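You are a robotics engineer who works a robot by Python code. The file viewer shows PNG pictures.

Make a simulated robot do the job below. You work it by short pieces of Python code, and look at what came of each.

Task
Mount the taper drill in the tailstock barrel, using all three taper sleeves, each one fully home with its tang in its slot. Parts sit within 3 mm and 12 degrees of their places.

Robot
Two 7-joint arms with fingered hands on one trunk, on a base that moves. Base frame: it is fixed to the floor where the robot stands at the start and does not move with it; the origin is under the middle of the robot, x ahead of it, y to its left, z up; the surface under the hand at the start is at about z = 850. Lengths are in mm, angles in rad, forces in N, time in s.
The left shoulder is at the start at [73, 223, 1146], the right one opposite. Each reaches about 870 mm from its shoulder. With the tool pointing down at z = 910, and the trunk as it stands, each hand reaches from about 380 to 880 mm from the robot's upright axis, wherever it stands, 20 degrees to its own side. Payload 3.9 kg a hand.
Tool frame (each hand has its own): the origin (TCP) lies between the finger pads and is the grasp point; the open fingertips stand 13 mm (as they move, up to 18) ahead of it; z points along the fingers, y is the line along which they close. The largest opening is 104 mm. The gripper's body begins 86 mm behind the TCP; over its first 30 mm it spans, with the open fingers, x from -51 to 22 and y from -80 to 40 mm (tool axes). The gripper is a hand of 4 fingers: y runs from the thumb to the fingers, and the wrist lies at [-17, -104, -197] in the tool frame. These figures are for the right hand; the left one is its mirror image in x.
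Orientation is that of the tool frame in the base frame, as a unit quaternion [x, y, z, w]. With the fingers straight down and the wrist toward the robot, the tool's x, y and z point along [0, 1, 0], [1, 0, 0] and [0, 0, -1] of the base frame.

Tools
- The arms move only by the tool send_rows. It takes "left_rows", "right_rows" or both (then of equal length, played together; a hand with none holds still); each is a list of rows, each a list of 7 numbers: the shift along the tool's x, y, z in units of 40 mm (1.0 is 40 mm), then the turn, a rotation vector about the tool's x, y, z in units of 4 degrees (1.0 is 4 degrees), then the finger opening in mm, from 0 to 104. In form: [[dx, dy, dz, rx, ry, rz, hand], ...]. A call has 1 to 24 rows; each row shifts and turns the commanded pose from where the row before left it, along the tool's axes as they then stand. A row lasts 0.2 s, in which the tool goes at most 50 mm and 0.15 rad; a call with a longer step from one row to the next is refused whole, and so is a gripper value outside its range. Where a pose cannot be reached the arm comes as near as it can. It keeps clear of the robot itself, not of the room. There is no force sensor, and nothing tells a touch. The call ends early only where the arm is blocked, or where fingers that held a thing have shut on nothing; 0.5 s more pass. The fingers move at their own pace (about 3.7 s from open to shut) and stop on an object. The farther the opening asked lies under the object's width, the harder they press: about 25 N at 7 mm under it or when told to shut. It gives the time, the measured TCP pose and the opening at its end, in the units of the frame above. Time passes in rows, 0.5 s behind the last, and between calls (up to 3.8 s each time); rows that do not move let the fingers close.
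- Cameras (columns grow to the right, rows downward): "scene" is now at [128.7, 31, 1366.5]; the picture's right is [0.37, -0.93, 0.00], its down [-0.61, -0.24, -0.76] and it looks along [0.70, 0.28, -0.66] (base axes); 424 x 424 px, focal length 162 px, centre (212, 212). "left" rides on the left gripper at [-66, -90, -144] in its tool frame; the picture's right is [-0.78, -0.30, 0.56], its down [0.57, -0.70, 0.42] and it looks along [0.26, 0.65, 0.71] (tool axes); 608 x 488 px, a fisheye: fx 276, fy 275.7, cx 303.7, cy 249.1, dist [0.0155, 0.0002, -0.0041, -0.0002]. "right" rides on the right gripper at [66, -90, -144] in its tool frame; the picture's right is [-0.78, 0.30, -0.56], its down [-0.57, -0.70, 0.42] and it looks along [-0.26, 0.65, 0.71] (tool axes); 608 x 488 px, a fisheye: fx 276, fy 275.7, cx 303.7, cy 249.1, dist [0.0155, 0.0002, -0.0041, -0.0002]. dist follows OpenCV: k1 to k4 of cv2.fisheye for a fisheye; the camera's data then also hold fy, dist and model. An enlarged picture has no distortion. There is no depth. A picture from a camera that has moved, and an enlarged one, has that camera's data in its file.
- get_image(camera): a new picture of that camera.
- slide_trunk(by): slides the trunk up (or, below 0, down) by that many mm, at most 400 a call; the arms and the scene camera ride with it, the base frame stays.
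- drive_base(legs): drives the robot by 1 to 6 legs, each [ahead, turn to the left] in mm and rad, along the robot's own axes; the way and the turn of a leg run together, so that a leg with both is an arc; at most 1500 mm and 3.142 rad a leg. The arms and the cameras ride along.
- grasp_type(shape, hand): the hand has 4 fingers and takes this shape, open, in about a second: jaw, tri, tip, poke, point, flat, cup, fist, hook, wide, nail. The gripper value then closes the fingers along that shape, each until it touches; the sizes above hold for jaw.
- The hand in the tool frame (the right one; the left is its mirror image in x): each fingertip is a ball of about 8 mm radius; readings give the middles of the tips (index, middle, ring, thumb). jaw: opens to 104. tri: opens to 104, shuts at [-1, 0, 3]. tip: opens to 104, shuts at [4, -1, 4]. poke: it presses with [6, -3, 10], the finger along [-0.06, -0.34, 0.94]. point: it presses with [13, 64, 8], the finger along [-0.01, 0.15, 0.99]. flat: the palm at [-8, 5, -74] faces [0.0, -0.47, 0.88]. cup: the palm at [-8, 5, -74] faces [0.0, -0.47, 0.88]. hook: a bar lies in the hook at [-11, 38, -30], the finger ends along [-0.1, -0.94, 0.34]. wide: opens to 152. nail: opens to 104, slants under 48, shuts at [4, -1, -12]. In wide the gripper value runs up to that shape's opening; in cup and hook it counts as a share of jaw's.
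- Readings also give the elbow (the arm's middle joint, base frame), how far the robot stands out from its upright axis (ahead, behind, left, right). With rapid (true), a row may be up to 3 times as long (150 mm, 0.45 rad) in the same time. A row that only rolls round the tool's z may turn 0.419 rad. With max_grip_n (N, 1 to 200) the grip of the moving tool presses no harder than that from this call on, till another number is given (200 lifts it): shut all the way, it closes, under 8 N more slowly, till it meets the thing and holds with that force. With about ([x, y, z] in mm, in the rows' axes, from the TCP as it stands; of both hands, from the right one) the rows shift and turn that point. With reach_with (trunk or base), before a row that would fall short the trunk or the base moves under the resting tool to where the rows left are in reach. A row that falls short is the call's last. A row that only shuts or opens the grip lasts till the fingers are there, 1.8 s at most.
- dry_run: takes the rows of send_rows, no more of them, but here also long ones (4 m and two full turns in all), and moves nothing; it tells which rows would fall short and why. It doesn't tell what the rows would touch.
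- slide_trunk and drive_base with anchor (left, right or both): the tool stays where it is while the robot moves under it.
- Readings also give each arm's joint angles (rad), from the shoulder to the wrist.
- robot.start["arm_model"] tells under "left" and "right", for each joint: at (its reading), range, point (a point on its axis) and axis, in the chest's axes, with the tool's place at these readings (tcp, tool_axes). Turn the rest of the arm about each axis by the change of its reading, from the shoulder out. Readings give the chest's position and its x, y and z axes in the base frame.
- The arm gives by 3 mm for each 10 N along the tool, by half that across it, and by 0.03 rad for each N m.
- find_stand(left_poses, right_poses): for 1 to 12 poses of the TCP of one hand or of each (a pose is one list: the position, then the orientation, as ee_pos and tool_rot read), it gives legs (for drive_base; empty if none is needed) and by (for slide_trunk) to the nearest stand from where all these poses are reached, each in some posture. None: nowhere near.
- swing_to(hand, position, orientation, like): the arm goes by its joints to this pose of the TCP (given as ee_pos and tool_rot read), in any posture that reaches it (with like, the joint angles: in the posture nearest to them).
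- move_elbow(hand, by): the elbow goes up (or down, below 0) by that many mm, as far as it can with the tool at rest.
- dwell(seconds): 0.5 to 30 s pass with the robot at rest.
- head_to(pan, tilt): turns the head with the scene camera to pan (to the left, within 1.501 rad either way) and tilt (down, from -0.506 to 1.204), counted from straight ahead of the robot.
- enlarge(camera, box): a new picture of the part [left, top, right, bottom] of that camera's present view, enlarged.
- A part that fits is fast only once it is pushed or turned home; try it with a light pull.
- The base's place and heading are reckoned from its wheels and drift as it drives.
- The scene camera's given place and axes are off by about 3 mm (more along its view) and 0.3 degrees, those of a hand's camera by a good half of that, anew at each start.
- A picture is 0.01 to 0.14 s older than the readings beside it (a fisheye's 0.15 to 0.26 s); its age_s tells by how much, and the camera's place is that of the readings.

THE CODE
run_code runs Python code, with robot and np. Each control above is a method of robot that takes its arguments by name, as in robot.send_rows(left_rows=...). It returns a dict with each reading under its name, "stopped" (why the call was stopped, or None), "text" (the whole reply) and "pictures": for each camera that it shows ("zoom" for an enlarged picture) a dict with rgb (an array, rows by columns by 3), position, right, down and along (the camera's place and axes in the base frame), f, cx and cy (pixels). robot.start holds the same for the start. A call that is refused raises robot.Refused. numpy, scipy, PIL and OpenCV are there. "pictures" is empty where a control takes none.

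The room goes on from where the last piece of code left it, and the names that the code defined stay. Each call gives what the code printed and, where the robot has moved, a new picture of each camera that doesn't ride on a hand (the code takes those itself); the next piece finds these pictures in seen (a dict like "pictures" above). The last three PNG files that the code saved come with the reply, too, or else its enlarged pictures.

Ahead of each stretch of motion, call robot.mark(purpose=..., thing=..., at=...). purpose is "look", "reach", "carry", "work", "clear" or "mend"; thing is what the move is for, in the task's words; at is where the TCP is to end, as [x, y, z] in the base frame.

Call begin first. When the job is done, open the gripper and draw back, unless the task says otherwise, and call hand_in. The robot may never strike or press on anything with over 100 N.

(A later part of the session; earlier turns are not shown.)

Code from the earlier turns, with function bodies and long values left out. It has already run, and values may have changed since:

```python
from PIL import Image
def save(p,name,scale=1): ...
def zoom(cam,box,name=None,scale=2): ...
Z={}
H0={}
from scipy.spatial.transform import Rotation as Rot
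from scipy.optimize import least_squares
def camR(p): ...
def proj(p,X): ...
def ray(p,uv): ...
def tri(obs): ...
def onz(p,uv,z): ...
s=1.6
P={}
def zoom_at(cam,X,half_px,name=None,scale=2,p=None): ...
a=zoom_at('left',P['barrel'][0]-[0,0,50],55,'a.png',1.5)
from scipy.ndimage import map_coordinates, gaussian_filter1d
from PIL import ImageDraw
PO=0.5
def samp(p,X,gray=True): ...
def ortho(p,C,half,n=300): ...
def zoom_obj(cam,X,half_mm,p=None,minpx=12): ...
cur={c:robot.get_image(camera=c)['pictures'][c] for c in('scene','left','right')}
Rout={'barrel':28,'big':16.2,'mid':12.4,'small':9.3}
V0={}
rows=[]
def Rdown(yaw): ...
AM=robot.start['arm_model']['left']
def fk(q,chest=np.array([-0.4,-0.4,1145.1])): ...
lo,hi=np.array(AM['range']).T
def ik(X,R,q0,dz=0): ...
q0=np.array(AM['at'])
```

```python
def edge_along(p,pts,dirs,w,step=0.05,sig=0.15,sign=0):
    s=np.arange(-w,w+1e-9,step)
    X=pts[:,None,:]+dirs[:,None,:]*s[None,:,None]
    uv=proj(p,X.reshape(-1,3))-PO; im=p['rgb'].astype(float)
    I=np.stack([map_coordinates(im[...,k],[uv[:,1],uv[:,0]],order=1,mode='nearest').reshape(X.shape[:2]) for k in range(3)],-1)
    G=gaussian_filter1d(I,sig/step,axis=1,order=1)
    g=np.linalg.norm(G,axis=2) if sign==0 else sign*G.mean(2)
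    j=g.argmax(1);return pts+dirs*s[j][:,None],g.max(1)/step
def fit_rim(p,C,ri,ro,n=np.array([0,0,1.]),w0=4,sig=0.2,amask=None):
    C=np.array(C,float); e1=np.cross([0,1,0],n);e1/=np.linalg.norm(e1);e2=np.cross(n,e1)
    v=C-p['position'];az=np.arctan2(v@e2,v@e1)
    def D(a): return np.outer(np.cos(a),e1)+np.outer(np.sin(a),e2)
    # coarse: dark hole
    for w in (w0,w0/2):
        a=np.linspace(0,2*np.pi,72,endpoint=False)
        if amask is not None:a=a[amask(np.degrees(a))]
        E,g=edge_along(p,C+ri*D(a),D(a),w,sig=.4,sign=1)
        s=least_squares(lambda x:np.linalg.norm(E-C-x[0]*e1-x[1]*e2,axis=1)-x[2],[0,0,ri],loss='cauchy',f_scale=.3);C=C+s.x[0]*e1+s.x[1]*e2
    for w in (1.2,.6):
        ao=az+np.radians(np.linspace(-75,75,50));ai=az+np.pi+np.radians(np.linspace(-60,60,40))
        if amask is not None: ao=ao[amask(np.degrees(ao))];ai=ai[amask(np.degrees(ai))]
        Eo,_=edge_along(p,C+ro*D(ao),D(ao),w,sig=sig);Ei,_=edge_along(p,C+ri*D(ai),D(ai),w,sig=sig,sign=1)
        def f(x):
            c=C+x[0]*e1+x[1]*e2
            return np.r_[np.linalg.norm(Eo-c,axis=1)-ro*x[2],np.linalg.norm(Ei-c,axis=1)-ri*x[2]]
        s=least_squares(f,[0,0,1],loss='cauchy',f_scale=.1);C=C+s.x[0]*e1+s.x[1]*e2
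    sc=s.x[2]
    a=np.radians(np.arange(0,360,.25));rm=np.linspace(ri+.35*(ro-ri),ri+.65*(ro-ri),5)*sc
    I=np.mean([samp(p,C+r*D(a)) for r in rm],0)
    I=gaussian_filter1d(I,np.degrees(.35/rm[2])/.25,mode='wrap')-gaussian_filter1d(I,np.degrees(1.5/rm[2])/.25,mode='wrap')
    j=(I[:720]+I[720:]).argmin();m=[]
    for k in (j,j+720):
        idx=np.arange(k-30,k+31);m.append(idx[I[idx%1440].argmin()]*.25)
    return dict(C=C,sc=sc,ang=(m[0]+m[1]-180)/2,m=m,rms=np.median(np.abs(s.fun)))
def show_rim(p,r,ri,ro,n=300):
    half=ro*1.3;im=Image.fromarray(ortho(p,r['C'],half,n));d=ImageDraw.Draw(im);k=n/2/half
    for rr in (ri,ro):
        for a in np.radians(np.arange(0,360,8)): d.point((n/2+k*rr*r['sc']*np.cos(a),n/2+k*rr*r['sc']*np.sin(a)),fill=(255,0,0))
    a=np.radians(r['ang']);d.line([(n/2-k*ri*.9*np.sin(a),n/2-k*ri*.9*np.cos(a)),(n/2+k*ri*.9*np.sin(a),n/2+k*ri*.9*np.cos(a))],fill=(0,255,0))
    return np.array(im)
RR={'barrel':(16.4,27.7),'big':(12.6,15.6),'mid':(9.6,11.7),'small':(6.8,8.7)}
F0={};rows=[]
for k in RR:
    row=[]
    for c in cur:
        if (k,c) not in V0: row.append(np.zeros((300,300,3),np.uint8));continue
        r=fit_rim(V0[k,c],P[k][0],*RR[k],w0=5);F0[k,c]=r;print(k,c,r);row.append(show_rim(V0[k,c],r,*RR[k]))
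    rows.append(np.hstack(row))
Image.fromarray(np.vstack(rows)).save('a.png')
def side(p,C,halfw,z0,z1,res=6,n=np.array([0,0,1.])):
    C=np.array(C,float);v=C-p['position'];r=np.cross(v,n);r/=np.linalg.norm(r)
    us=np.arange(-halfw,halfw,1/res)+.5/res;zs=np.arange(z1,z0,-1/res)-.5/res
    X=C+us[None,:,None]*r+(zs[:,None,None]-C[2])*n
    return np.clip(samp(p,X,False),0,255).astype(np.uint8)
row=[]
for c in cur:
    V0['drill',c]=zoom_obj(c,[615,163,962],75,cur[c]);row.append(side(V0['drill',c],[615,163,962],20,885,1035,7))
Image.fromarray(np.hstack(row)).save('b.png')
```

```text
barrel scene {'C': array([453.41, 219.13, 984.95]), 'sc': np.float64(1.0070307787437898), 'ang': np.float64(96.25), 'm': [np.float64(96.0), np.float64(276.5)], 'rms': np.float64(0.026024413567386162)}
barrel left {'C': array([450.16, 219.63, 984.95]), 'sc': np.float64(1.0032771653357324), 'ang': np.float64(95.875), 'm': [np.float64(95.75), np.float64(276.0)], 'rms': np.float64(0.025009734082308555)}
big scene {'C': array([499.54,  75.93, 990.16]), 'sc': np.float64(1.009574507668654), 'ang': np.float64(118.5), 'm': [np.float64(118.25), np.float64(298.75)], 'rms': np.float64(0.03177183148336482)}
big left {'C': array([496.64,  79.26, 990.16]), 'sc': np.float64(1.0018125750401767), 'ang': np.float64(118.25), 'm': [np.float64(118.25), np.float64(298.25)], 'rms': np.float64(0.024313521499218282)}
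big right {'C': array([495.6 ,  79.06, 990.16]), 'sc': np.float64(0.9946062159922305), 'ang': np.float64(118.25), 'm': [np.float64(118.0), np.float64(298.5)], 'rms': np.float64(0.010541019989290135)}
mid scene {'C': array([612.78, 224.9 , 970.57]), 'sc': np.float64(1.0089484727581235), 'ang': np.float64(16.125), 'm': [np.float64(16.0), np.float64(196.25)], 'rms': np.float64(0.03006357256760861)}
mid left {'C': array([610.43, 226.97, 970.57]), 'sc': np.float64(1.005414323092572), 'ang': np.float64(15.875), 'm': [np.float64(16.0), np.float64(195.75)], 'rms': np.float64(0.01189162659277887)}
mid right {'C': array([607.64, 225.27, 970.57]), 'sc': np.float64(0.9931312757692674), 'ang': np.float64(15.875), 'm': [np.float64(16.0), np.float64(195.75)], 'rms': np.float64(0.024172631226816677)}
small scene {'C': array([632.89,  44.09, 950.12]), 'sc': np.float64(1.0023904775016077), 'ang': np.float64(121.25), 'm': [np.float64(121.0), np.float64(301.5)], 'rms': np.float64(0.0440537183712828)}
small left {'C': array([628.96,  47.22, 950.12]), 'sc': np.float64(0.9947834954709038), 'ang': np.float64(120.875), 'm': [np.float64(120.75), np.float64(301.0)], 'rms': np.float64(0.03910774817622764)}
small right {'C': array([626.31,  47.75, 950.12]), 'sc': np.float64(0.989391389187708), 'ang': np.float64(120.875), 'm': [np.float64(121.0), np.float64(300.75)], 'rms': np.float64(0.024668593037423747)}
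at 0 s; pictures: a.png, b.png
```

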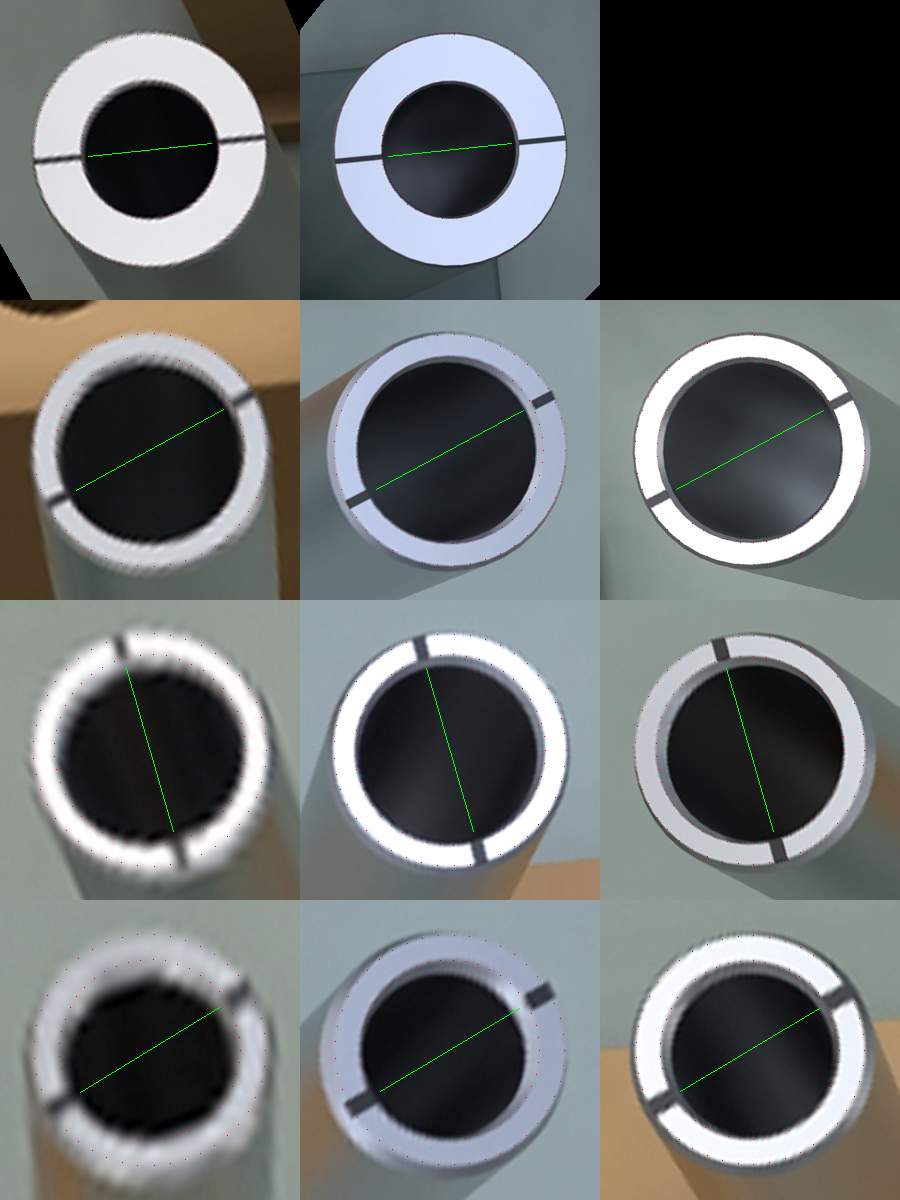

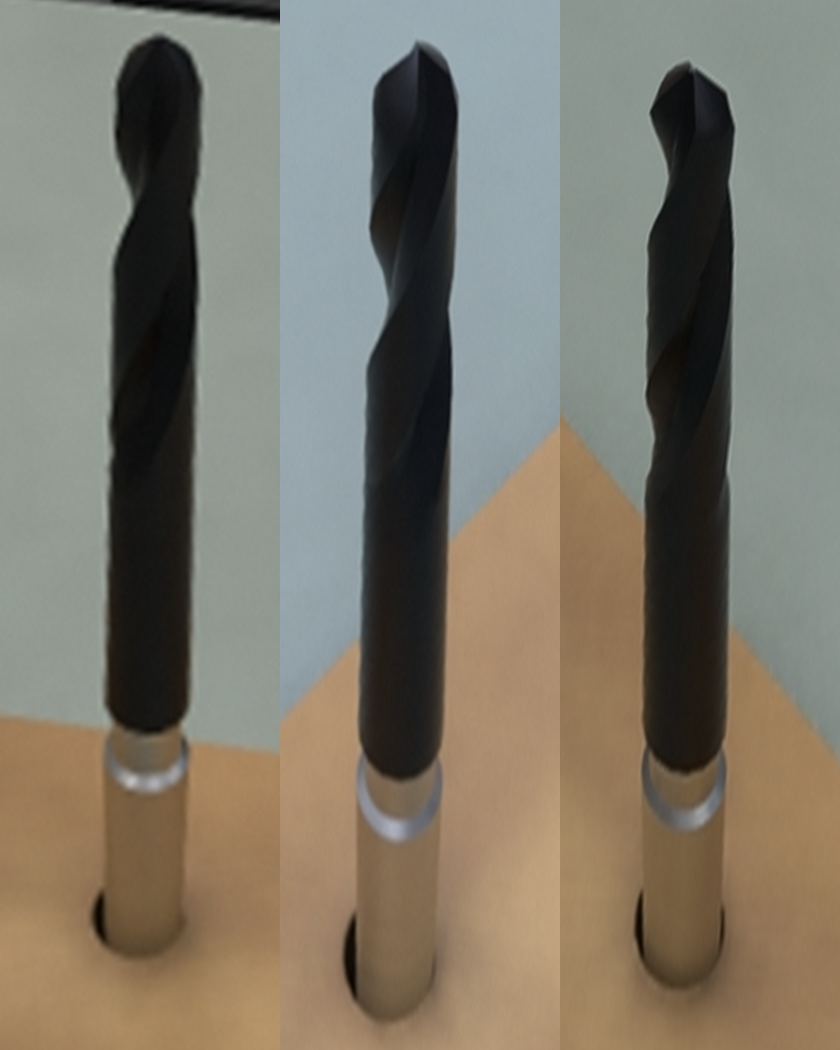

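```python
ST={'r':robot.start,'g':104.}
def pose(r=None):
    r=r or ST['r'];return np.array(r['left_ee_pos'],float),Rot.from_quat(r['left_tool_rot']).as_matrix()
def yaw_of(R): return np.degrees(np.arctan2(R[1,1],R[0,1]))
def rep(r):
    ST['r']=r;X,R=pose(r)
    print('t',r['clock'],'stopped',r['stopped'],'pos',X,'yaw %.2f'%yaw_of(R),'z-axis(deg)',np.degrees(R[:2,2]),'grip',r['left_grip_width'])
    print('  tips',r['left_fingertips'],'q',r['left_joint angles'],'chest',r['chest position'])
def make_rows(way,R1,g1=None,vmax=40,wmax=0.12,X0=None,R0=None,rspan=(0,1),gspan=(0,1),rad=30,nmin=1):
    if X0 is None:X0,R0=pose()
    pts=[X0]+[np.array(w,float) for w in way];D=[pts[0]]
    for i in range(1,len(pts)-1):
        a,b,c=pts[i-1:i+2];r=rad[i-1] if np.ndim(rad) else rad
        ra=min(r,np.linalg.norm(a-b)*(1 if i==1 else .5));rc=min(r,np.linalg.norm(c-b)*(1 if i==len(pts)-2 else .5))
        A=b+(a-b)/np.linalg.norm(a-b)*ra;C=b+(c-b)/np.linalg.norm(c-b)*rc
        D+=[(1-t)**2*A+2*t*(1-t)*b+t*t*C for t in np.linspace(0,1,20)]
    D=np.array(D+[pts[-1]]);S=np.r_[0,np.cumsum(np.linalg.norm(np.diff(D,axis=0),axis=1)+1e-9)]
    rv=Rot.from_matrix(R1@R0.T).as_rotvec();g0=ST['g'];g1=g0 if g1 is None else g1
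    for n in range(nmin,200):
        t=(np.arange(n)+.5)/n;v=np.minimum(1,np.minimum(t,1-t)/min(.5,3./n));u=np.cumsum(v)/v.sum()
        rows=[];X,R=X0,R0;ok=True;path=[]
        for ui in u:
            Xi=np.array([np.interp(ui*S[-1],S,D[:,k]) for k in range(3)])
            Ri=Rot.from_rotvec(rv*np.clip((ui-rspan[0])/(rspan[1]-rspan[0]),0,1)).as_matrix()@R0
            d=R.T@(Xi-X);w=Rot.from_matrix(R.T@Ri).as_rotvec()
            if np.linalg.norm(d)>vmax or np.linalg.norm(w)>wmax: ok=False;break
            rows.append([*map(float,d/40),*map(float,np.degrees(w)/4),float(g0+(g1-g0)*np.clip((ui-gspan[0])/(gspan[1]-gspan[0]),0,1))]);X,R=Xi,Ri;path.append(Xi)
        if ok: ST['path']=np.array(path);return rows
def play(rows,**kw):
    for i in range(0,len(rows),24):
        r=robot.send_rows(left_rows=rows[i:i+24],**kw);ST['g']=rows[i:i+24][-1][6];rep(r)
        if r['stopped']:print(r['text']);break
    return r
rows=make_rows([[490,130,1085],[497,78.5,1025]],Rdown(-42),58,rad=60)
print(len(rows));d=robot.dry_run(left_rows=rows);print(d['text'])
robot.mark(purpose='reach',thing='large taper sleeve',at=[497,78.5,989])
r=robot.grasp_type(shape='tri',hand='left');rep(r)
r=play(rows);print(r['text']);print(r['pictures'].keys())
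p=robot.get_image(camera='left')['pictures']['left'];save(p,'a.png',1.6)
```

```text
12
every row is in reach
left fingertips at the last pose, as now bent (base frame): [[533.0, 30.0, 1023.0], [549.0, 47.0, 1022.0], [565.0, 64.0, 1026.0], [452.0, 119.0, 1024.0]]
t 0.9 stopped None pos [ 461.3  393.1 1184.1] yaw 0.00 z-axis(deg) [-0.08  0.08] grip 103.5
  tips [[-13.1, 58.9, 3.0], [10.9, 59.5, 4.4], [29.6, -8.4, -48.7], [0.1, -59.7, 0.9]] q [0.159, 1.503, 0.581, 2.124, 1.543, -1.688, 0.555] chest [-0.5, -0.5, 1145.1]
t 3.8 stopped None pos [ 497.7   79.3 1024.8] yaw -42.10 z-axis(deg) [0.1  0.05] grip 56.6
  tips [[-9.8, 36.4, 4.7], [10.6, 37.6, 4.1], [29.5, -6.8, -53.4], [-0.1, -37.0, 3.0]] q [0.906, 1.159, -0.656, 2.337, 1.253, -1.283, 0.569] chest [-0.4, -0.5, 1145.1]
clock: 3.8
left_ee_pos: [497.7, 79.3, 1024.8]
left_tool_rot: [0.914, 0.406, 0.001, 0.0]
left_grip_width: 56.6
left_shape: tri
left_fingertips: [[-9.8, 36.4, 4.7], [10.6, 37.6, 4.1], [29.5, -6.8, -53.4], [-0.1, -37.0, 3.0]]
left_joint angles: [0.906, 1.159, -0.656, 2.337, 1.253, -1.283, 0.569]
left_elbow: [260.6, 450.6, 1112.6]
right_ee_pos: [531.5, -115.1, 1149.3]
right_tool_rot: [0.707, 0.707, 0.0, 0.0]
right_grip_width: 103.8
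right_shape: jaw
right_fingertips: [[12.3, 59.2, 3.0], [-12.0, 60.0, 4.2], [-35.8, 58.7, -0.3], [0.1, -60.1, 1.0]]
right_joint angles: [1.326, 1.093, -0.602, 1.829, -1.92, 1.751, -2.267]
right_elbow: [304.1, -414.4, 1188.8]
left joints allow a turn about the tool's z of: [3.491, -2.967]
trunk travel left (down, up): [-598.0, 342.0]
robot x, y, heading: [1.8, -2.4, -0.001]
stands out: [608.0, 235.0, 522.0, 490.0]
chest position: [-0.4, -0.5, 1145.1]
chest axes: [[1.0, 0.0, -0.0002], [0.0, 1.0, 0.0], [0.0002, 0.0, 1.0]]
head pan, tilt: [0.375, 0.716]
dict_keys([])
at 4 s; pictures: scene, a.png
```

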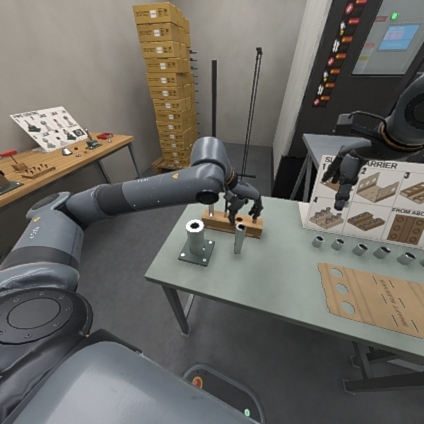

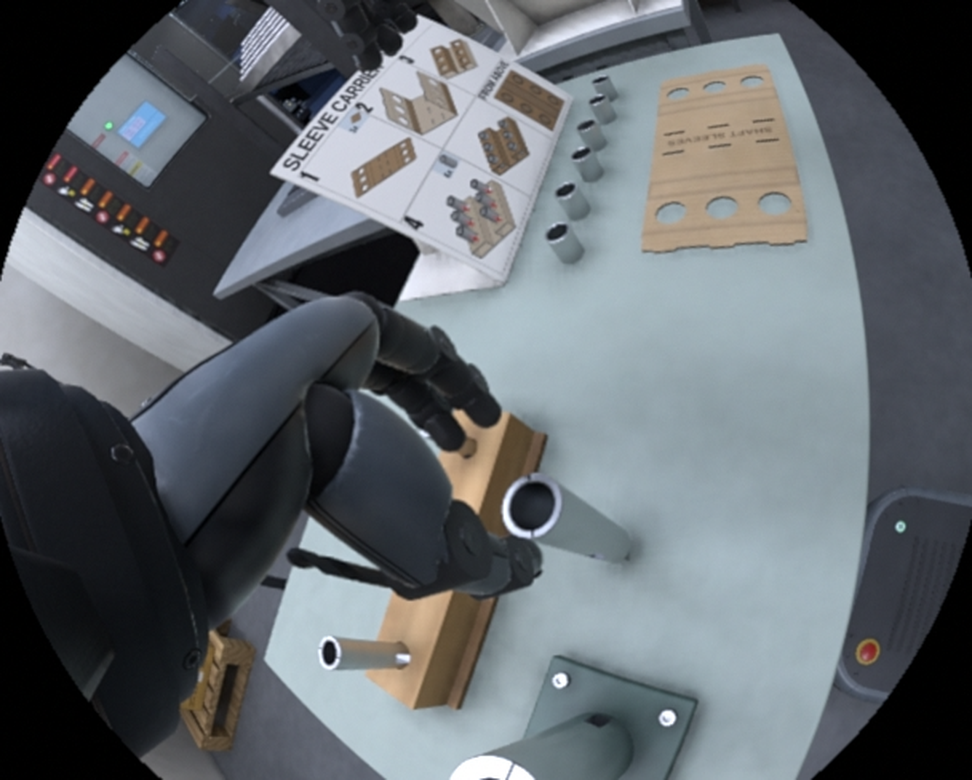

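```python
def grab(): return {c:robot.get_image(camera=c)['pictures'][c] for c in('scene','left','right')}
def tips_world():
    X,R=pose();return X+np.array(ST['r']['left_fingertips'])@R.T
def overlay(p,balls=(),pts=(),lines=(),size=600):
    k=size/p['rgb'].shape[1];im=Image.fromarray(p['rgb'].astype(np.uint8)).resize((size,int(p['rgb'].shape[0]*k)),Image.LANCZOS);d=ImageDraw.Draw(im)
    for B in balls:
        v=B-p['position'];v/=np.linalg.norm(v);e1=np.cross(v,[0,0,1]);e1/=np.linalg.norm(e1);e2=np.cross(v,e1);a=np.radians(np.arange(0,360,8))
        for u in proj(p,B+8*(np.outer(np.cos(a),e1)+np.outer(np.sin(a),e2)))*k:d.point(tuple(u),fill=(255,255,0))
    if len(pts):
        for u in proj(p,np.array(pts))*k:d.point(tuple(u),fill=(255,0,0))
    for L in lines: d.line([tuple(u) for u in proj(p,np.array(L))*k],fill=(0,255,0))
    return np.array(im)
cur=grab()
OBS=[(k,c,V0[k,c],F0[k,c]) for (k,c) in F0]
row=[]
for k in('big','mid'):
    z=zoom_obj('left',P[k][0],RR[k][1]*1.4+5,cur['left']);r=fit_rim(z,P[k][0],*RR[k]);print(k,r);row.append(show_rim(z,r,*RR[k]));OBS.append((k,'left',z,r))
Image.fromarray(np.hstack(row)).save('a.png')
T=tips_world();W1={c:zoom_obj(c,[497,79,1012],50,cur[c]) for c in cur}
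Image.fromarray(np.hstack([overlay(W1[c],T[[0,1,3]]) for c in cur])).save('b.png')
X,R=pose();print(R.T@(cur['left']['position']-X),np.round(camR(cur['left'])@R,4).tolist())
X,R=pose(robot.start);print(R.T@(H0['left']['position']-X),np.round(camR(H0['left'])@R,4).tolist())
for c in cur:print(c,cur[c]['position'],cur[c]['along'].tolist())
```

```text
big {'C': array([498.75,  80.18, 990.16]), 'sc': np.float64(1.0115612615810632), 'ang': np.float64(118.0), 'm': [np.float64(117.75), np.float64(298.25)], 'rms': np.float64(0.02552866590804559)}
mid {'C': array([613.42, 227.62, 970.57]), 'sc': np.float64(1.010946990813193), 'ang': np.float64(15.625), 'm': [np.float64(15.75), np.float64(195.5)], 'rms': np.float64(0.014809216740195197)}
[ -64.64  -89.76 -144.39] [[-0.7761, -0.2975, 0.5561], [0.573, -0.701, 0.4246], [0.2635, 0.6481, 0.7145]]
[ -65.3   -90.7  -144.26] [[-0.7756, -0.2966, 0.5571], [0.5737, -0.6993, 0.4264], [0.2631, 0.6504, 0.7126]]
scene [ 128.8   30.9 1366.5] [0.7025, 0.2768, -0.6557]
left [ 387.5   91.4 1169. ] [0.6589, -0.2384, -0.7135]
right [ 441.6  -47.7 1293.2] [0.6485, -0.2638, -0.7141]
at 4 s; pictures: a.png, b.png
```

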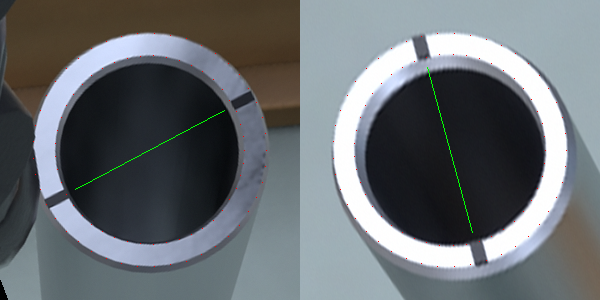

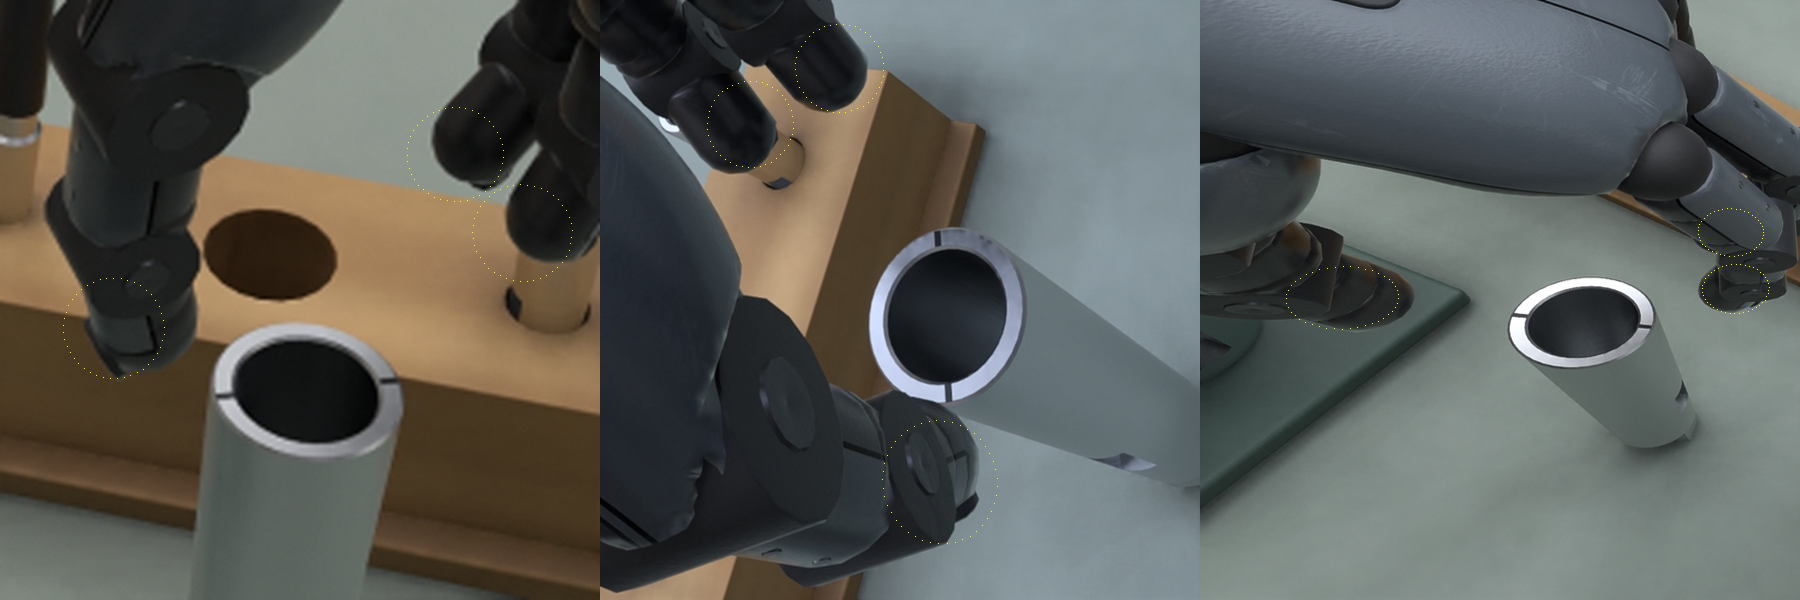

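```python
CAMS=['scene','left','right']
def corr(p,x):
    q=dict(p);M=camR(p);q['position']=p['position']+M.T@x[:3]
    M2=Rot.from_rotvec(np.radians(x[3:6])).as_matrix()@M
    q['right'],q['down'],q['along']=M2;return q
def BA(OBS,zpri={},verbose=True):
    names=sorted({o[0] for o in OBS});shots=sorted({(o[1],*np.round(o[2]['position']/3).tolist()) for o in OBS if o[1]=='left'})
    x0=np.r_[np.zeros(18),np.zeros(6*len(shots)),np.concatenate([np.r_[np.mean([o[3]['C'] for o in OBS if o[0]==k],0),1] for k in names])];b=18+6*len(shots)
    pre=[(names.index(k),CAMS.index(c),shots.index((c,*np.round(p['position']/3).tolist())) if c=='left' else None,camR(p),p['position'],camR(p)@(r['C']-p['position']),r.get('sc')) for k,c,p,r in OBS]
    def f(x):
        res=[x[:6]/[2,2,3.5,.25,.25,.25],x[6:12]/[1.1,1.1,1.9,.14,.14,.14],x[12:18]/[1.2,1.2,2,.16,.16,.16],x[18:b]/np.tile([.3,.3,.3,.05,.05,.05],len(shots))]
        for i,ci,si,M,pos,v,sc in pre:
            e=x[6*ci:6*ci+6].copy()
            if si is not None:e+=x[18+6*si:24+6*si]
            w=Rot.from_rotvec(np.radians(e[3:])).as_matrix()@(M@(x[b+4*i:b+4*i+3]-pos)-e[:3])
            res.append((w/np.linalg.norm(w)-v/np.linalg.norm(v))*np.linalg.norm(v)/.12)
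            if sc:res.append([(sc*np.linalg.norm(w)/np.linalg.norm(v)-x[b+4*i+3])/(.006 if ci==0 else .004)])
        for k,(z,s) in zpri.items():res.append([(x[b+4*names.index(k)+2]-z)/s])
        return np.concatenate(res)
    s=least_squares(f,x0);sd=np.sqrt(np.diag(np.linalg.pinv(s.jac.T@s.jac)))
    E={c:s.x[6*i:6*i+6] for i,c in enumerate(CAMS)};L={k:s.x[b+4*i:b+4*i+3] for i,k in enumerate(names)}
    if verbose:
        print('cost',s.cost,'dof',len(s.fun)-len(x0))
        for i,c in enumerate(CAMS):print(c,E[c],'+-',sd[6*i:6*i+6])
        for i,k in enumerate(names):print(k,L[k],'sc %.3f'%s.x[b+4*i+3],'+-',sd[b+4*i:b+4*i+3])
    return E,L
E,L=BA(OBS)
E,L=BA(OBS,{'big':(990,.3)})
```

```text
cost 12.444177327491273 dof 36
scene [-2.72  0.55  5.24  0.01  0.   -0.23] +- [1.03 1.16 1.03 0.11 0.11 0.1 ]
left [ 1.43 -0.62  0.73  0.13  0.06  0.15] +- [0.78 0.74 1.27 0.1  0.1  0.08]
right [ 1.25 -0.86 -1.32 -0.11 -0.19 -0.06] +- [0.97 0.84 1.32 0.11 0.12 0.09]
barrel [449.99 219.88 987.93] sc 0.991 +- [1.14 0.76 1.57]
big [497.29  79.37 990.27] sc 1.001 +- [1.23 0.79 1.53]
mid [610.56 226.67 970.4 ] sc 1.002 +- [1.53 0.89 1.62]
small [629.21  47.68 950.25] sc 0.993 +- [1.6  0.95 1.65]
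cost 12.459566068166811 dof 37
scene [-2.69  0.63  5.3   0.01  0.   -0.23] +- [1.01 1.06 0.96 0.11 0.11 0.1 ]
left [ 1.45 -0.57  0.92  0.13  0.06  0.15] +- [0.76 0.7  0.67 0.1  0.1  0.08]
right [ 1.27 -0.85 -1.14 -0.1  -0.2  -0.06] +- [0.96 0.83 0.79 0.11 0.12 0.09]
barrel [450.11 219.89 987.67] sc 0.991 +- [0.9  0.75 0.54]
big [497.43  79.33 990.01] sc 1.001 +- [0.93 0.77 0.29]
mid [610.74 226.68 970.13] sc 1.003 +- [1.14 0.88 0.52]
small [629.4   47.63 949.97] sc 0.994 +- [1.16 0.91 0.47]
at 4 s; pictures: none, as the robot has not moved
```

```python
def still(n,g=None): return [[0,0,0,0,0,0,float(ST['g'] if g is None else g)] for _ in range(n)]
robot.mark(purpose='reach',thing='large taper sleeve',at=[496.3,79.5,985])
rows=make_rows([[496.3,79.5,985]],Rdown(-42),46,vmax=14)+still(1,0)
r=play(rows)
cur=grab();T=tips_world();W1={c:zoom_obj(c,[497,79,985],45,cur[c]) for c in cur}
Image.fromarray(np.hstack([overlay(corr(W1[c],E[c]),T[[0,1,3]]) for c in cur])).save('b.png')
```

```text
t 7.1 stopped None pos [495.1  79.3 985.2] yaw -42.10 z-axis(deg) [0.1  0.05] grip 22.9
  tips [[-7.6, 19.2, 3.6], [10.8, 15.5, 3.0], [30.0, -6.3, -59.9], [-0.1, -21.4, 3.1]] q [0.826, 1.152, -0.716, 2.353, 1.14, -1.22, 0.572] chest [-0.4, -0.5, 1145.1]
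at 7 s; pictures: scene, b.png
```

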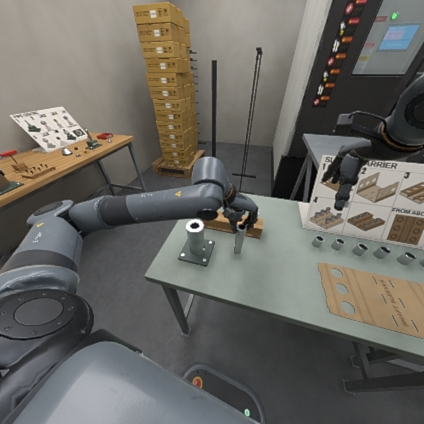

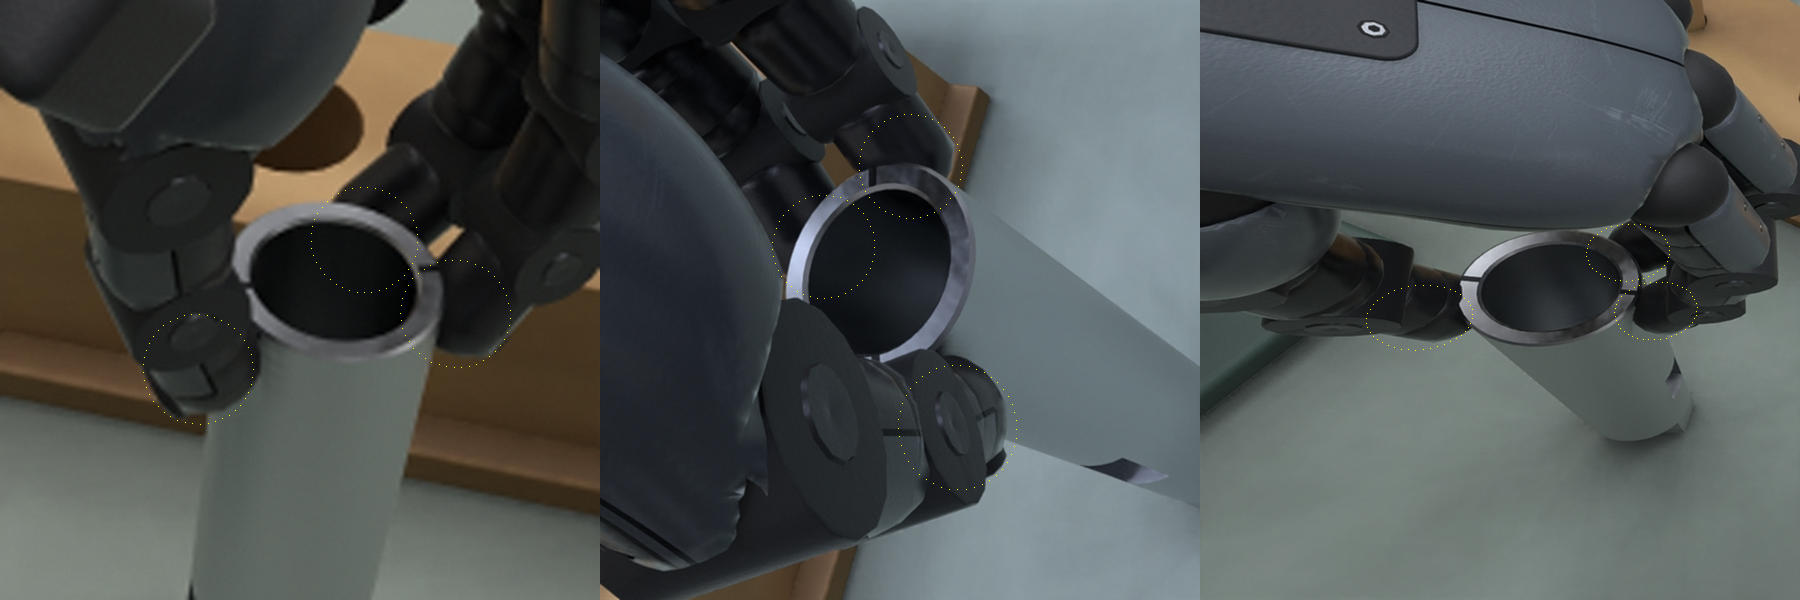

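```python
GEO={'big':dict(r=16.2,k=.026,L=140,s=(22,110)),'mid':dict(r=12.36,k=.0251,L=112,s=(20,88)),'small':dict(r=9.31,k=.025,L=92,s=(20,72))}
def cone_edges(p,top,n,rf,ss,w,sig=.2):
    out=[]
    A=top-np.outer(ss,n);v=A-p['position'];v-=np.outer(v@n,n);dist=np.linalg.norm(v,axis=1);v/=dist[:,None];t=np.cross(v,n);r=rf(ss)
    for sg in(-1,1):
        Ee,g=edge_along(p,A+sg*t*(r/np.sqrt(1-(r/dist)**2))[:,None],sg*t,w,sig=sig)
        uv=proj(p,Ee);h,wd=p['rgb'].shape[:2];ok=(uv[:,0]>2)&(uv[:,1]>2)&(uv[:,0]<wd-2)&(uv[:,1]<h-2)&(g>3)
        out.append((Ee[ok],ss[ok],sg))
    return out
def fit_axis(views,top,n,rf,srange,ws=(3,1.5,.7),rims=(),skip=()):
    top=np.array(top,float);n=np.array(n,float)
    for w in ws:
        dat=[]
        for i,p in enumerate(views):
            sr=srange[i] if np.ndim(srange[0]) else srange
            for Ee,ss,sg in cone_edges(p,top,n,rf,np.linspace(*sr,50),w):
                if (i,sg) in skip or len(ss)==0:continue
                d=Ee-p['position'];dat.append((p['position'],d/np.linalg.norm(d,axis=1)[:,None],ss,sg,i))
        def parts(x):
            T=top+[x[0],x[1],x[5]];N=np.array([x[2]/100,x[3]/100,1]);N/=np.linalg.norm(N);res=[]
            for pos,d,ss,sg,i in dat:
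                m=np.cross(d,N);m/=np.linalg.norm(m,axis=1)[:,None];res.append(sg*(m@(pos-T))-rf(ss)-x[4])
            for p,r in rims:
                d=r['C']-p['position'];d/=np.linalg.norm(d);res.append(np.tile(np.cross(T-p['position'],d),12))
            res.append(np.array([x[4]*1.,x[5]*.01]))
            return res
        s=least_squares(lambda x:np.concatenate(parts(x)),[0,0,100*n[0]/n[2],100*n[1]/n[2],0,0],loss='cauchy',f_scale=max(.12,w/6));x=s.x
        info=[(d[4],d[3],int((np.abs(q)<.25).sum())) for d,q in zip(dat,parts(x))]
        top=top+[x[0],x[1],x[5]];n=np.array([x[2]/100,x[3]/100,1]);n/=np.linalg.norm(n)
    print('top',top,'lean(deg)',np.degrees(n[:2]),'dr %.2f'%x[4],'inliers',info)
    return top,n
def cone_pts(p,top,n,rf,L):
    ss=np.arange(0,L,2.);A=top-np.outer(ss,n);v=A-p['position'];v-=np.outer(v@n,n);dist=np.linalg.norm(v,axis=1);v/=dist[:,None];t=np.cross(v,n);r=rf(ss);r=r/np.sqrt(1-(r/dist)**2)
    return np.r_[A+t*r[:,None],A-t*r[:,None]]
row=[];rims=[]
for c in CAMS:
    z=corr(W1[c],E[c]);r=fit_rim(z,L['big'],*RR['big']);print(c,r);row.append(show_rim(z,r,*RR['big']));rims.append((z,r))
Image.fromarray(np.hstack(row)).save('a.png')
rf=lambda s:16.2-.026*s
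vs=[corr(zoom_obj(c,[497,79,935],75,cur[c]),E[c]) for c in CAMS]
top,n=fit_axis(vs,L['big'],[0,0,1],rf,(22,110),rims=rims)
print('bottom',top-140*n)
Image.fromarray(np.hstack([overlay(v,pts=cone_pts(v,top,n,rf,116)) for v in vs])).save('b.png')
```

```text
scene {'C': array([496.83,  78.29, 990.01]), 'sc': np.float64(1.0058299304515645), 'ang': np.float64(118.0), 'm': [np.float64(117.5), np.float64(298.5)], 'rms': np.float64(0.04379801508737646)}
left {'C': array([496.52,  78.1 , 990.01]), 'sc': np.float64(1.0137773664946348), 'ang': np.float64(34.875), 'm': [np.float64(36.75), np.float64(213.0)], 'rms': np.float64(0.05545178787765703)}
right {'C': array([496.8 ,  78.27, 990.01]), 'sc': np.float64(1.0097500479182504), 'ang': np.float64(118.375), 'm': [np.float64(118.5), np.float64(298.25)], 'rms': np.float64(0.07380496354069876)}
top [496.65  78.17 990.18] lean(deg) [-0.29 -0.38] dr 0.12 inliers [(0, -1, 43), (0, 1, 49), (1, -1, 42), (1, 1, 20), (2, -1, 50), (2, 1, 32)]
bottom [497.36  79.1  850.18]
at 7 s; pictures: a.png, b.png
```

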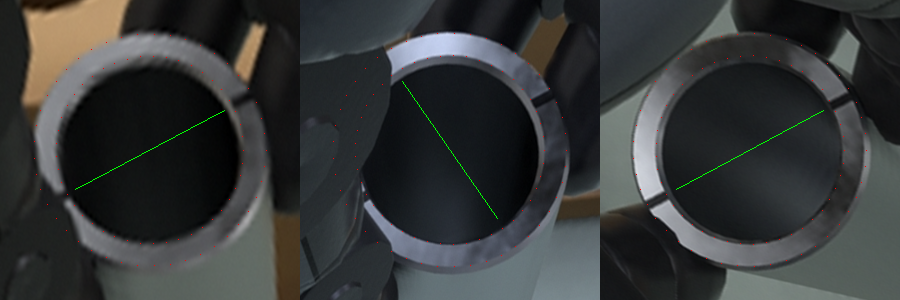

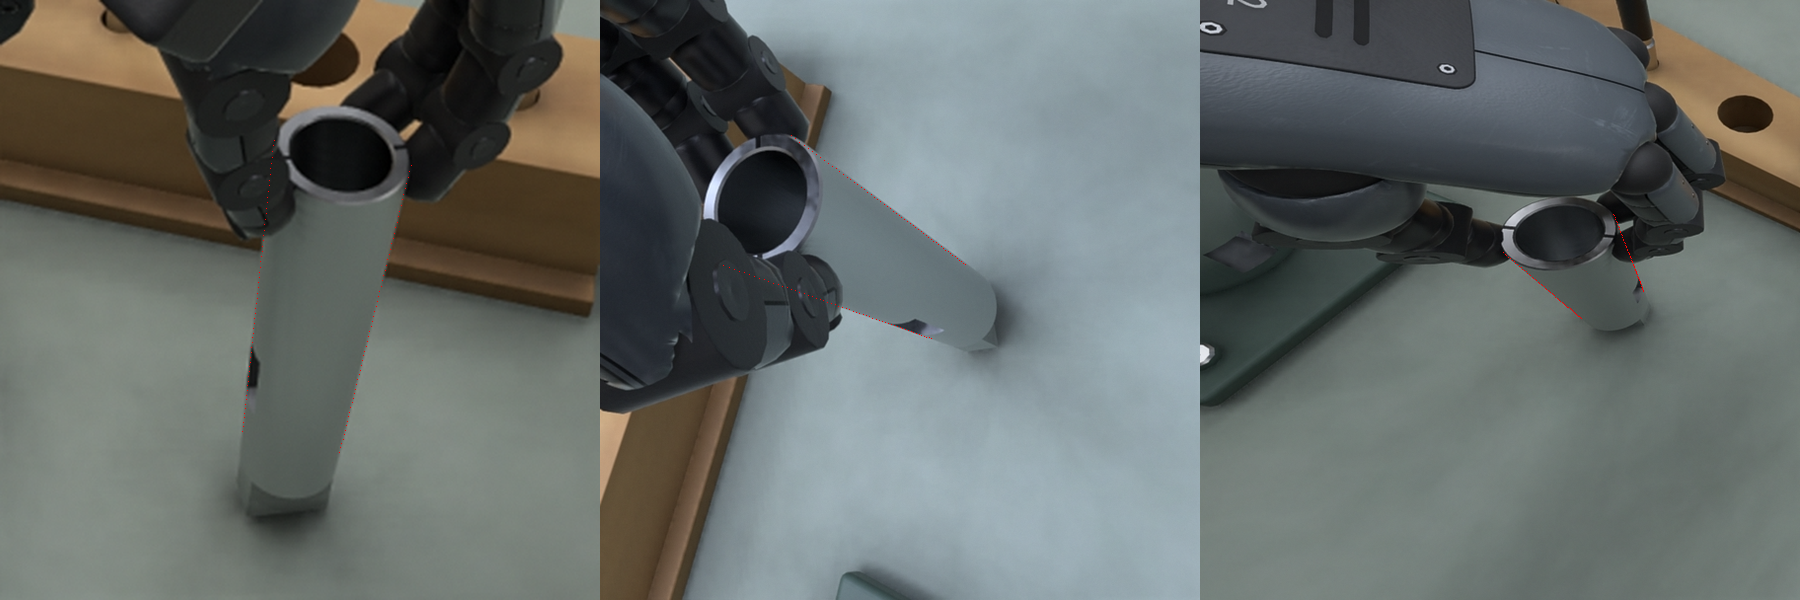

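```python
def align_rot(n,dyaw):
    ax=np.cross(n,[0,0,1.]);s=np.linalg.norm(ax)
    Ra=Rot.from_rotvec(ax/s*np.arcsin(s)).as_matrix() if s>1e-9 else np.eye(3)
    return Rot.from_euler('z',dyaw,degrees=True).as_matrix()@Ra
def target(top,n,dyaw,top_goal):
    X,R=pose();A=align_rot(n,dyaw);return np.array(top_goal)+A@(X-top),A@R
B=L['barrel'].copy();SLOT=95.9
X0,R0=pose();inhand=(R0.T@(top-X0),R0.T@n)
X1,R1=target(top,n,SLOT-118.2,B+[0,0,153])
robot.mark(purpose='carry',thing='large taper sleeve',at=[float(X1[0]),float(X1[1]),1005.])
rows=make_rows([X0+[0,0,60],[483,120,1146],X1],R1,rad=[40,45],vmax=32,rspan=(.1,1));print(len(rows),ST['path'])
print(robot.dry_run(left_rows=rows)['text'])
r=play(rows)
def look(top,n,k,cams=('scene','left'),mouth=None,half=None,sr=None,skip=(),userims=True,ws=(3,1.5,.7)):
    g=GEO[k];rf=lambda s:g['r']-g['k']*s;cur=grab();row=[];rims=[]
    for c in cams:
        z=corr(zoom_obj(c,top,g['r']*1.4+6,cur[c]),E[c]);r=fit_rim(z,top,*RR[k],n=n);print(c,r);row.append(show_rim(z,r,*RR[k],n=400));rims.append((z,r))
    Image.fromarray(np.hstack(row)).save('a.png')
    half=half or g['L']*.6
    vs=[corr(zoom_obj(c,top-n*half*.85,half,cur[c]),E[c]) for c in cams]
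    top,n=fit_axis(vs,top,n,rf,sr or g['s'],rims=rims if userims else (),skip=skip,ws=ws)
    print('bottom',top-g['L']*n)
    ex=[]
    if mouth is not None:
        a=np.radians(np.arange(0,360,6));ex=np.concatenate([mouth[0]+r*np.c_[np.cos(a),np.sin(a),0*a] for r in RR[mouth[1]]])
    Image.fromarray(np.hstack([overlay(v,pts=list(cone_pts(v,top,n,rf,g['s'][1]))+list(ex),size=800) for v in vs])).save('b.png')
    ST['vs']=vs;ST['rims']=rims;ST['cur']=cur
    return top,n
X,R=pose();top,n=look(X+R@inhand[0],R@inhand[1],'big',mouth=(B,'barrel'))
```

```text
12 [[ 495.1    79.3   990.1 ]
 [ 495.1    79.3  1004.79]
 [ 494.69   80.68 1029.21]
 [ 493.06   86.15 1058.  ]
 [ 490.25   95.63 1085.64]
 [ 486.86  106.95 1112.53]
 [ 480.96  125.62 1134.  ]
 [ 472.25  152.12 1142.01]
 [ 462.98  179.9  1139.92]
 [ 455.25  203.01 1137.57]
 [ 450.62  216.88 1136.17]
 [ 449.07  221.5  1135.7 ]]
every row is in reach
left fingertips at the last pose, as now bent (base frame): [[451.0, 201.0, 1132.0], [466.0, 212.0, 1133.0], [474.0, 241.0, 1195.0], [440.0, 241.0, 1134.0]]
t 10.6 stopped None pos [ 449.5  222.2 1136.3] yaw -64.23 z-axis(deg) [-0.59 -0.49] grip 20.9
  tips [[-7.6, 19.2, 3.6], [10.8, 15.5, 3.0], [29.5, -4.4, -65.6], [0.4, -21.7, 2.9]] q [0.606, 1.461, 0.065, 2.161, 2.066, -1.478, -0.178] chest [0.4, 0.3, 1144.8]
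scene {'C': array([ 448.37,  220.99, 1141.29]), 'sc': np.float64(1.0170016387565797), 'ang': np.float64(97.5), 'm': [np.float64(97.0), np.float64(278.0)], 'rms': np.float64(0.047009542022541595)}
left {'C': array([ 447.82,  221.56, 1141.29]), 'sc': np.float64(1.0069699664426295), 'ang': np.float64(12.75), 'm': [np.float64(12.25), np.float64(193.25)], 'rms': np.float64(0.08330188698084307)}
top [ 448.55  221.1  1141.12] lean(deg) [-0.99 -0.4 ] dr 0.03 inliers [(0, -1, 50), (0, 1, 49), (1, -1, 25), (1, 1, 46)]
bottom [ 450.97  222.07 1001.15]
at 11 s; pictures: scene, a.png, b.png
```

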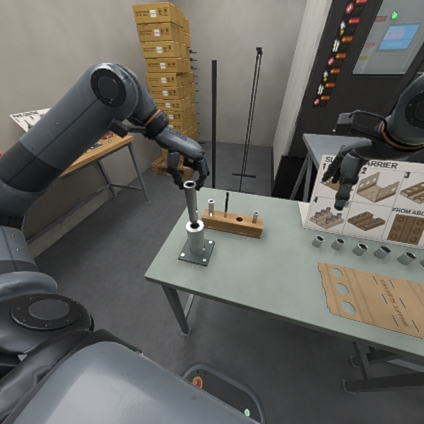

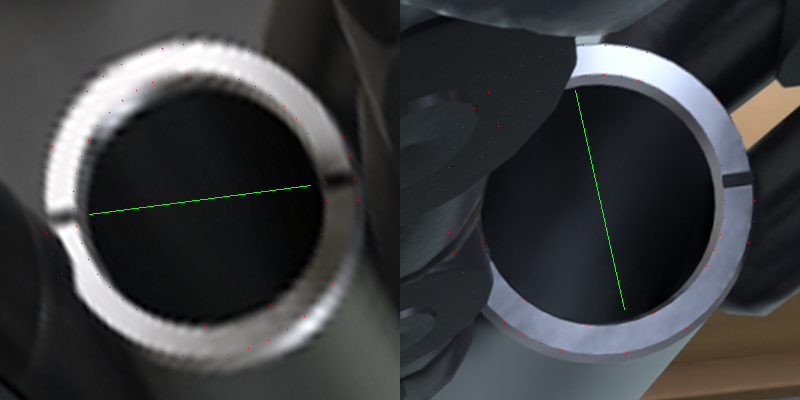

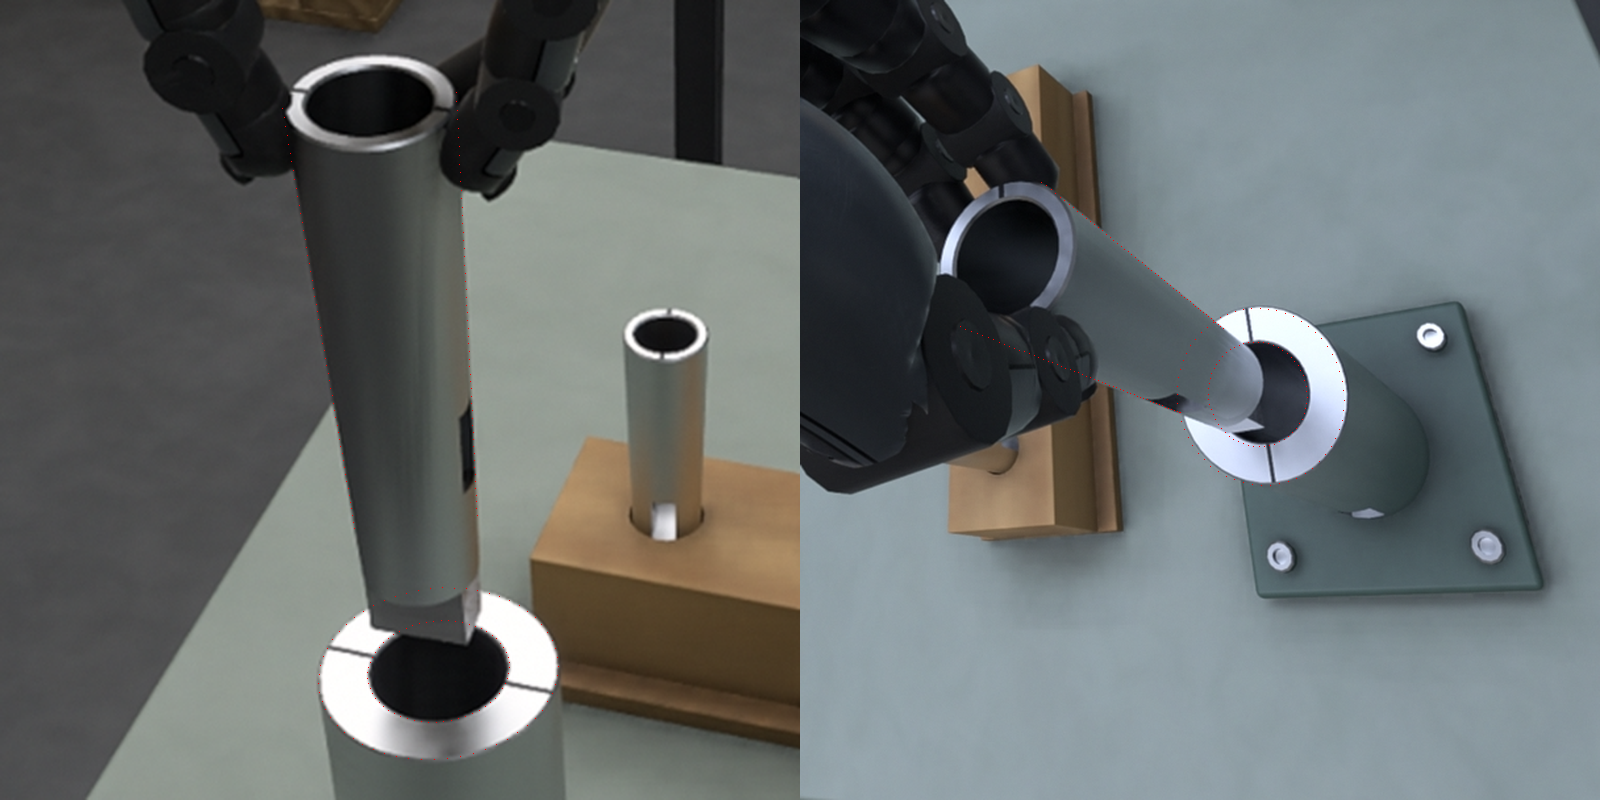

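```python
cur=ST['cur']
z=zoom_obj('left',B,40,cur['left']);r=fit_rim(z,B,*RR['barrel'],w0=2.5,amask=lambda a:np.abs((a+25+180)%360-180)>55);print(r)
OBS.append(('barrel','left',z,r));E,L=BA(OBS,{'big':(990,.3)});B=L['barrel'].copy()
top,n=look(top,n,'big',mouth=(B,'barrel'),ws=(1.5,.7))
for c in('scene','left'):
    z=corr(zoom_obj(c,B,40,cur[c]),E[c]);az=np.degrees(np.arctan2(*(B-z['position'])[1::-1]));print(c,fit_rim(z,B,*RR['barrel'],w0=2,amask=lambda a:np.abs((a-az+180)%360-180)>55))
```

```text
{'C': array([450.19, 219.72, 987.67]), 'sc': np.float64(0.9978158200532502), 'ang': np.float64(96.0), 'm': [np.float64(95.75), np.float64(276.25)], 'rms': np.float64(0.007602445665197521)}
cost 13.914015192164596 dof 41
scene [-3.06  0.74  5.18  0.02  0.06 -0.22] +- [0.98 1.04 0.95 0.11 0.1  0.1 ]
left [1.53 0.08 0.54 0.18 0.1  0.17] +- [0.61 0.57 0.61 0.09 0.09 0.08]
right [ 0.7  -0.93 -1.46 -0.11 -0.14 -0.03] +- [0.88 0.76 0.76 0.11 0.12 0.09]
barrel [449.32 220.48 987.87] sc 0.991 +- [0.58 0.55 0.52]
big [496.81  80.07 990.04] sc 1.001 +- [0.63 0.59 0.29]
mid [609.9  227.43 970.23] sc 1.002 +- [0.75 0.66 0.51]
small [628.75  48.5  949.93] sc 0.993 +- [0.81 0.71 0.47]
scene {'C': array([ 448.04,  221.73, 1141.12]), 'sc': np.float64(0.9991639222089497), 'ang': np.float64(98.125), 'm': [np.float64(97.75), np.float64(278.5)], 'rms': np.float64(0.030605821812297762)}
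left {'C': array([ 447.87,  222.42, 1141.12]), 'sc': np.float64(0.9992752522335715), 'ang': np.float64(13.0), 'm': [np.float64(13.0), np.float64(193.0)], 'rms': np.float64(0.040465134150737825)}
top [ 448.57  222.08 1140.68] lean(deg) [-0.97 -0.42] dr 0.05 inliers [(0, -1, 50), (0, 1, 50), (1, -1, 36), (1, 1, 46)]
bottom [ 450.93  223.1  1000.7 ]
scene {'C': array([449.4 , 220.46, 987.87]), 'sc': np.float64(0.9911385747166225), 'ang': np.float64(95.875), 'm': [np.float64(95.5), np.float64(276.25)], 'rms': np.float64(0.006685428144582062)}
left {'C': array([448.98, 220.32, 987.87]), 'sc': np.float64(0.9912984153807269), 'ang': np.float64(96.375), 'm': [np.float64(96.0), np.float64(276.75)], 'rms': np.float64(0.0065266160661874295)}
at 11 s; pictures: a.png, b.png
```

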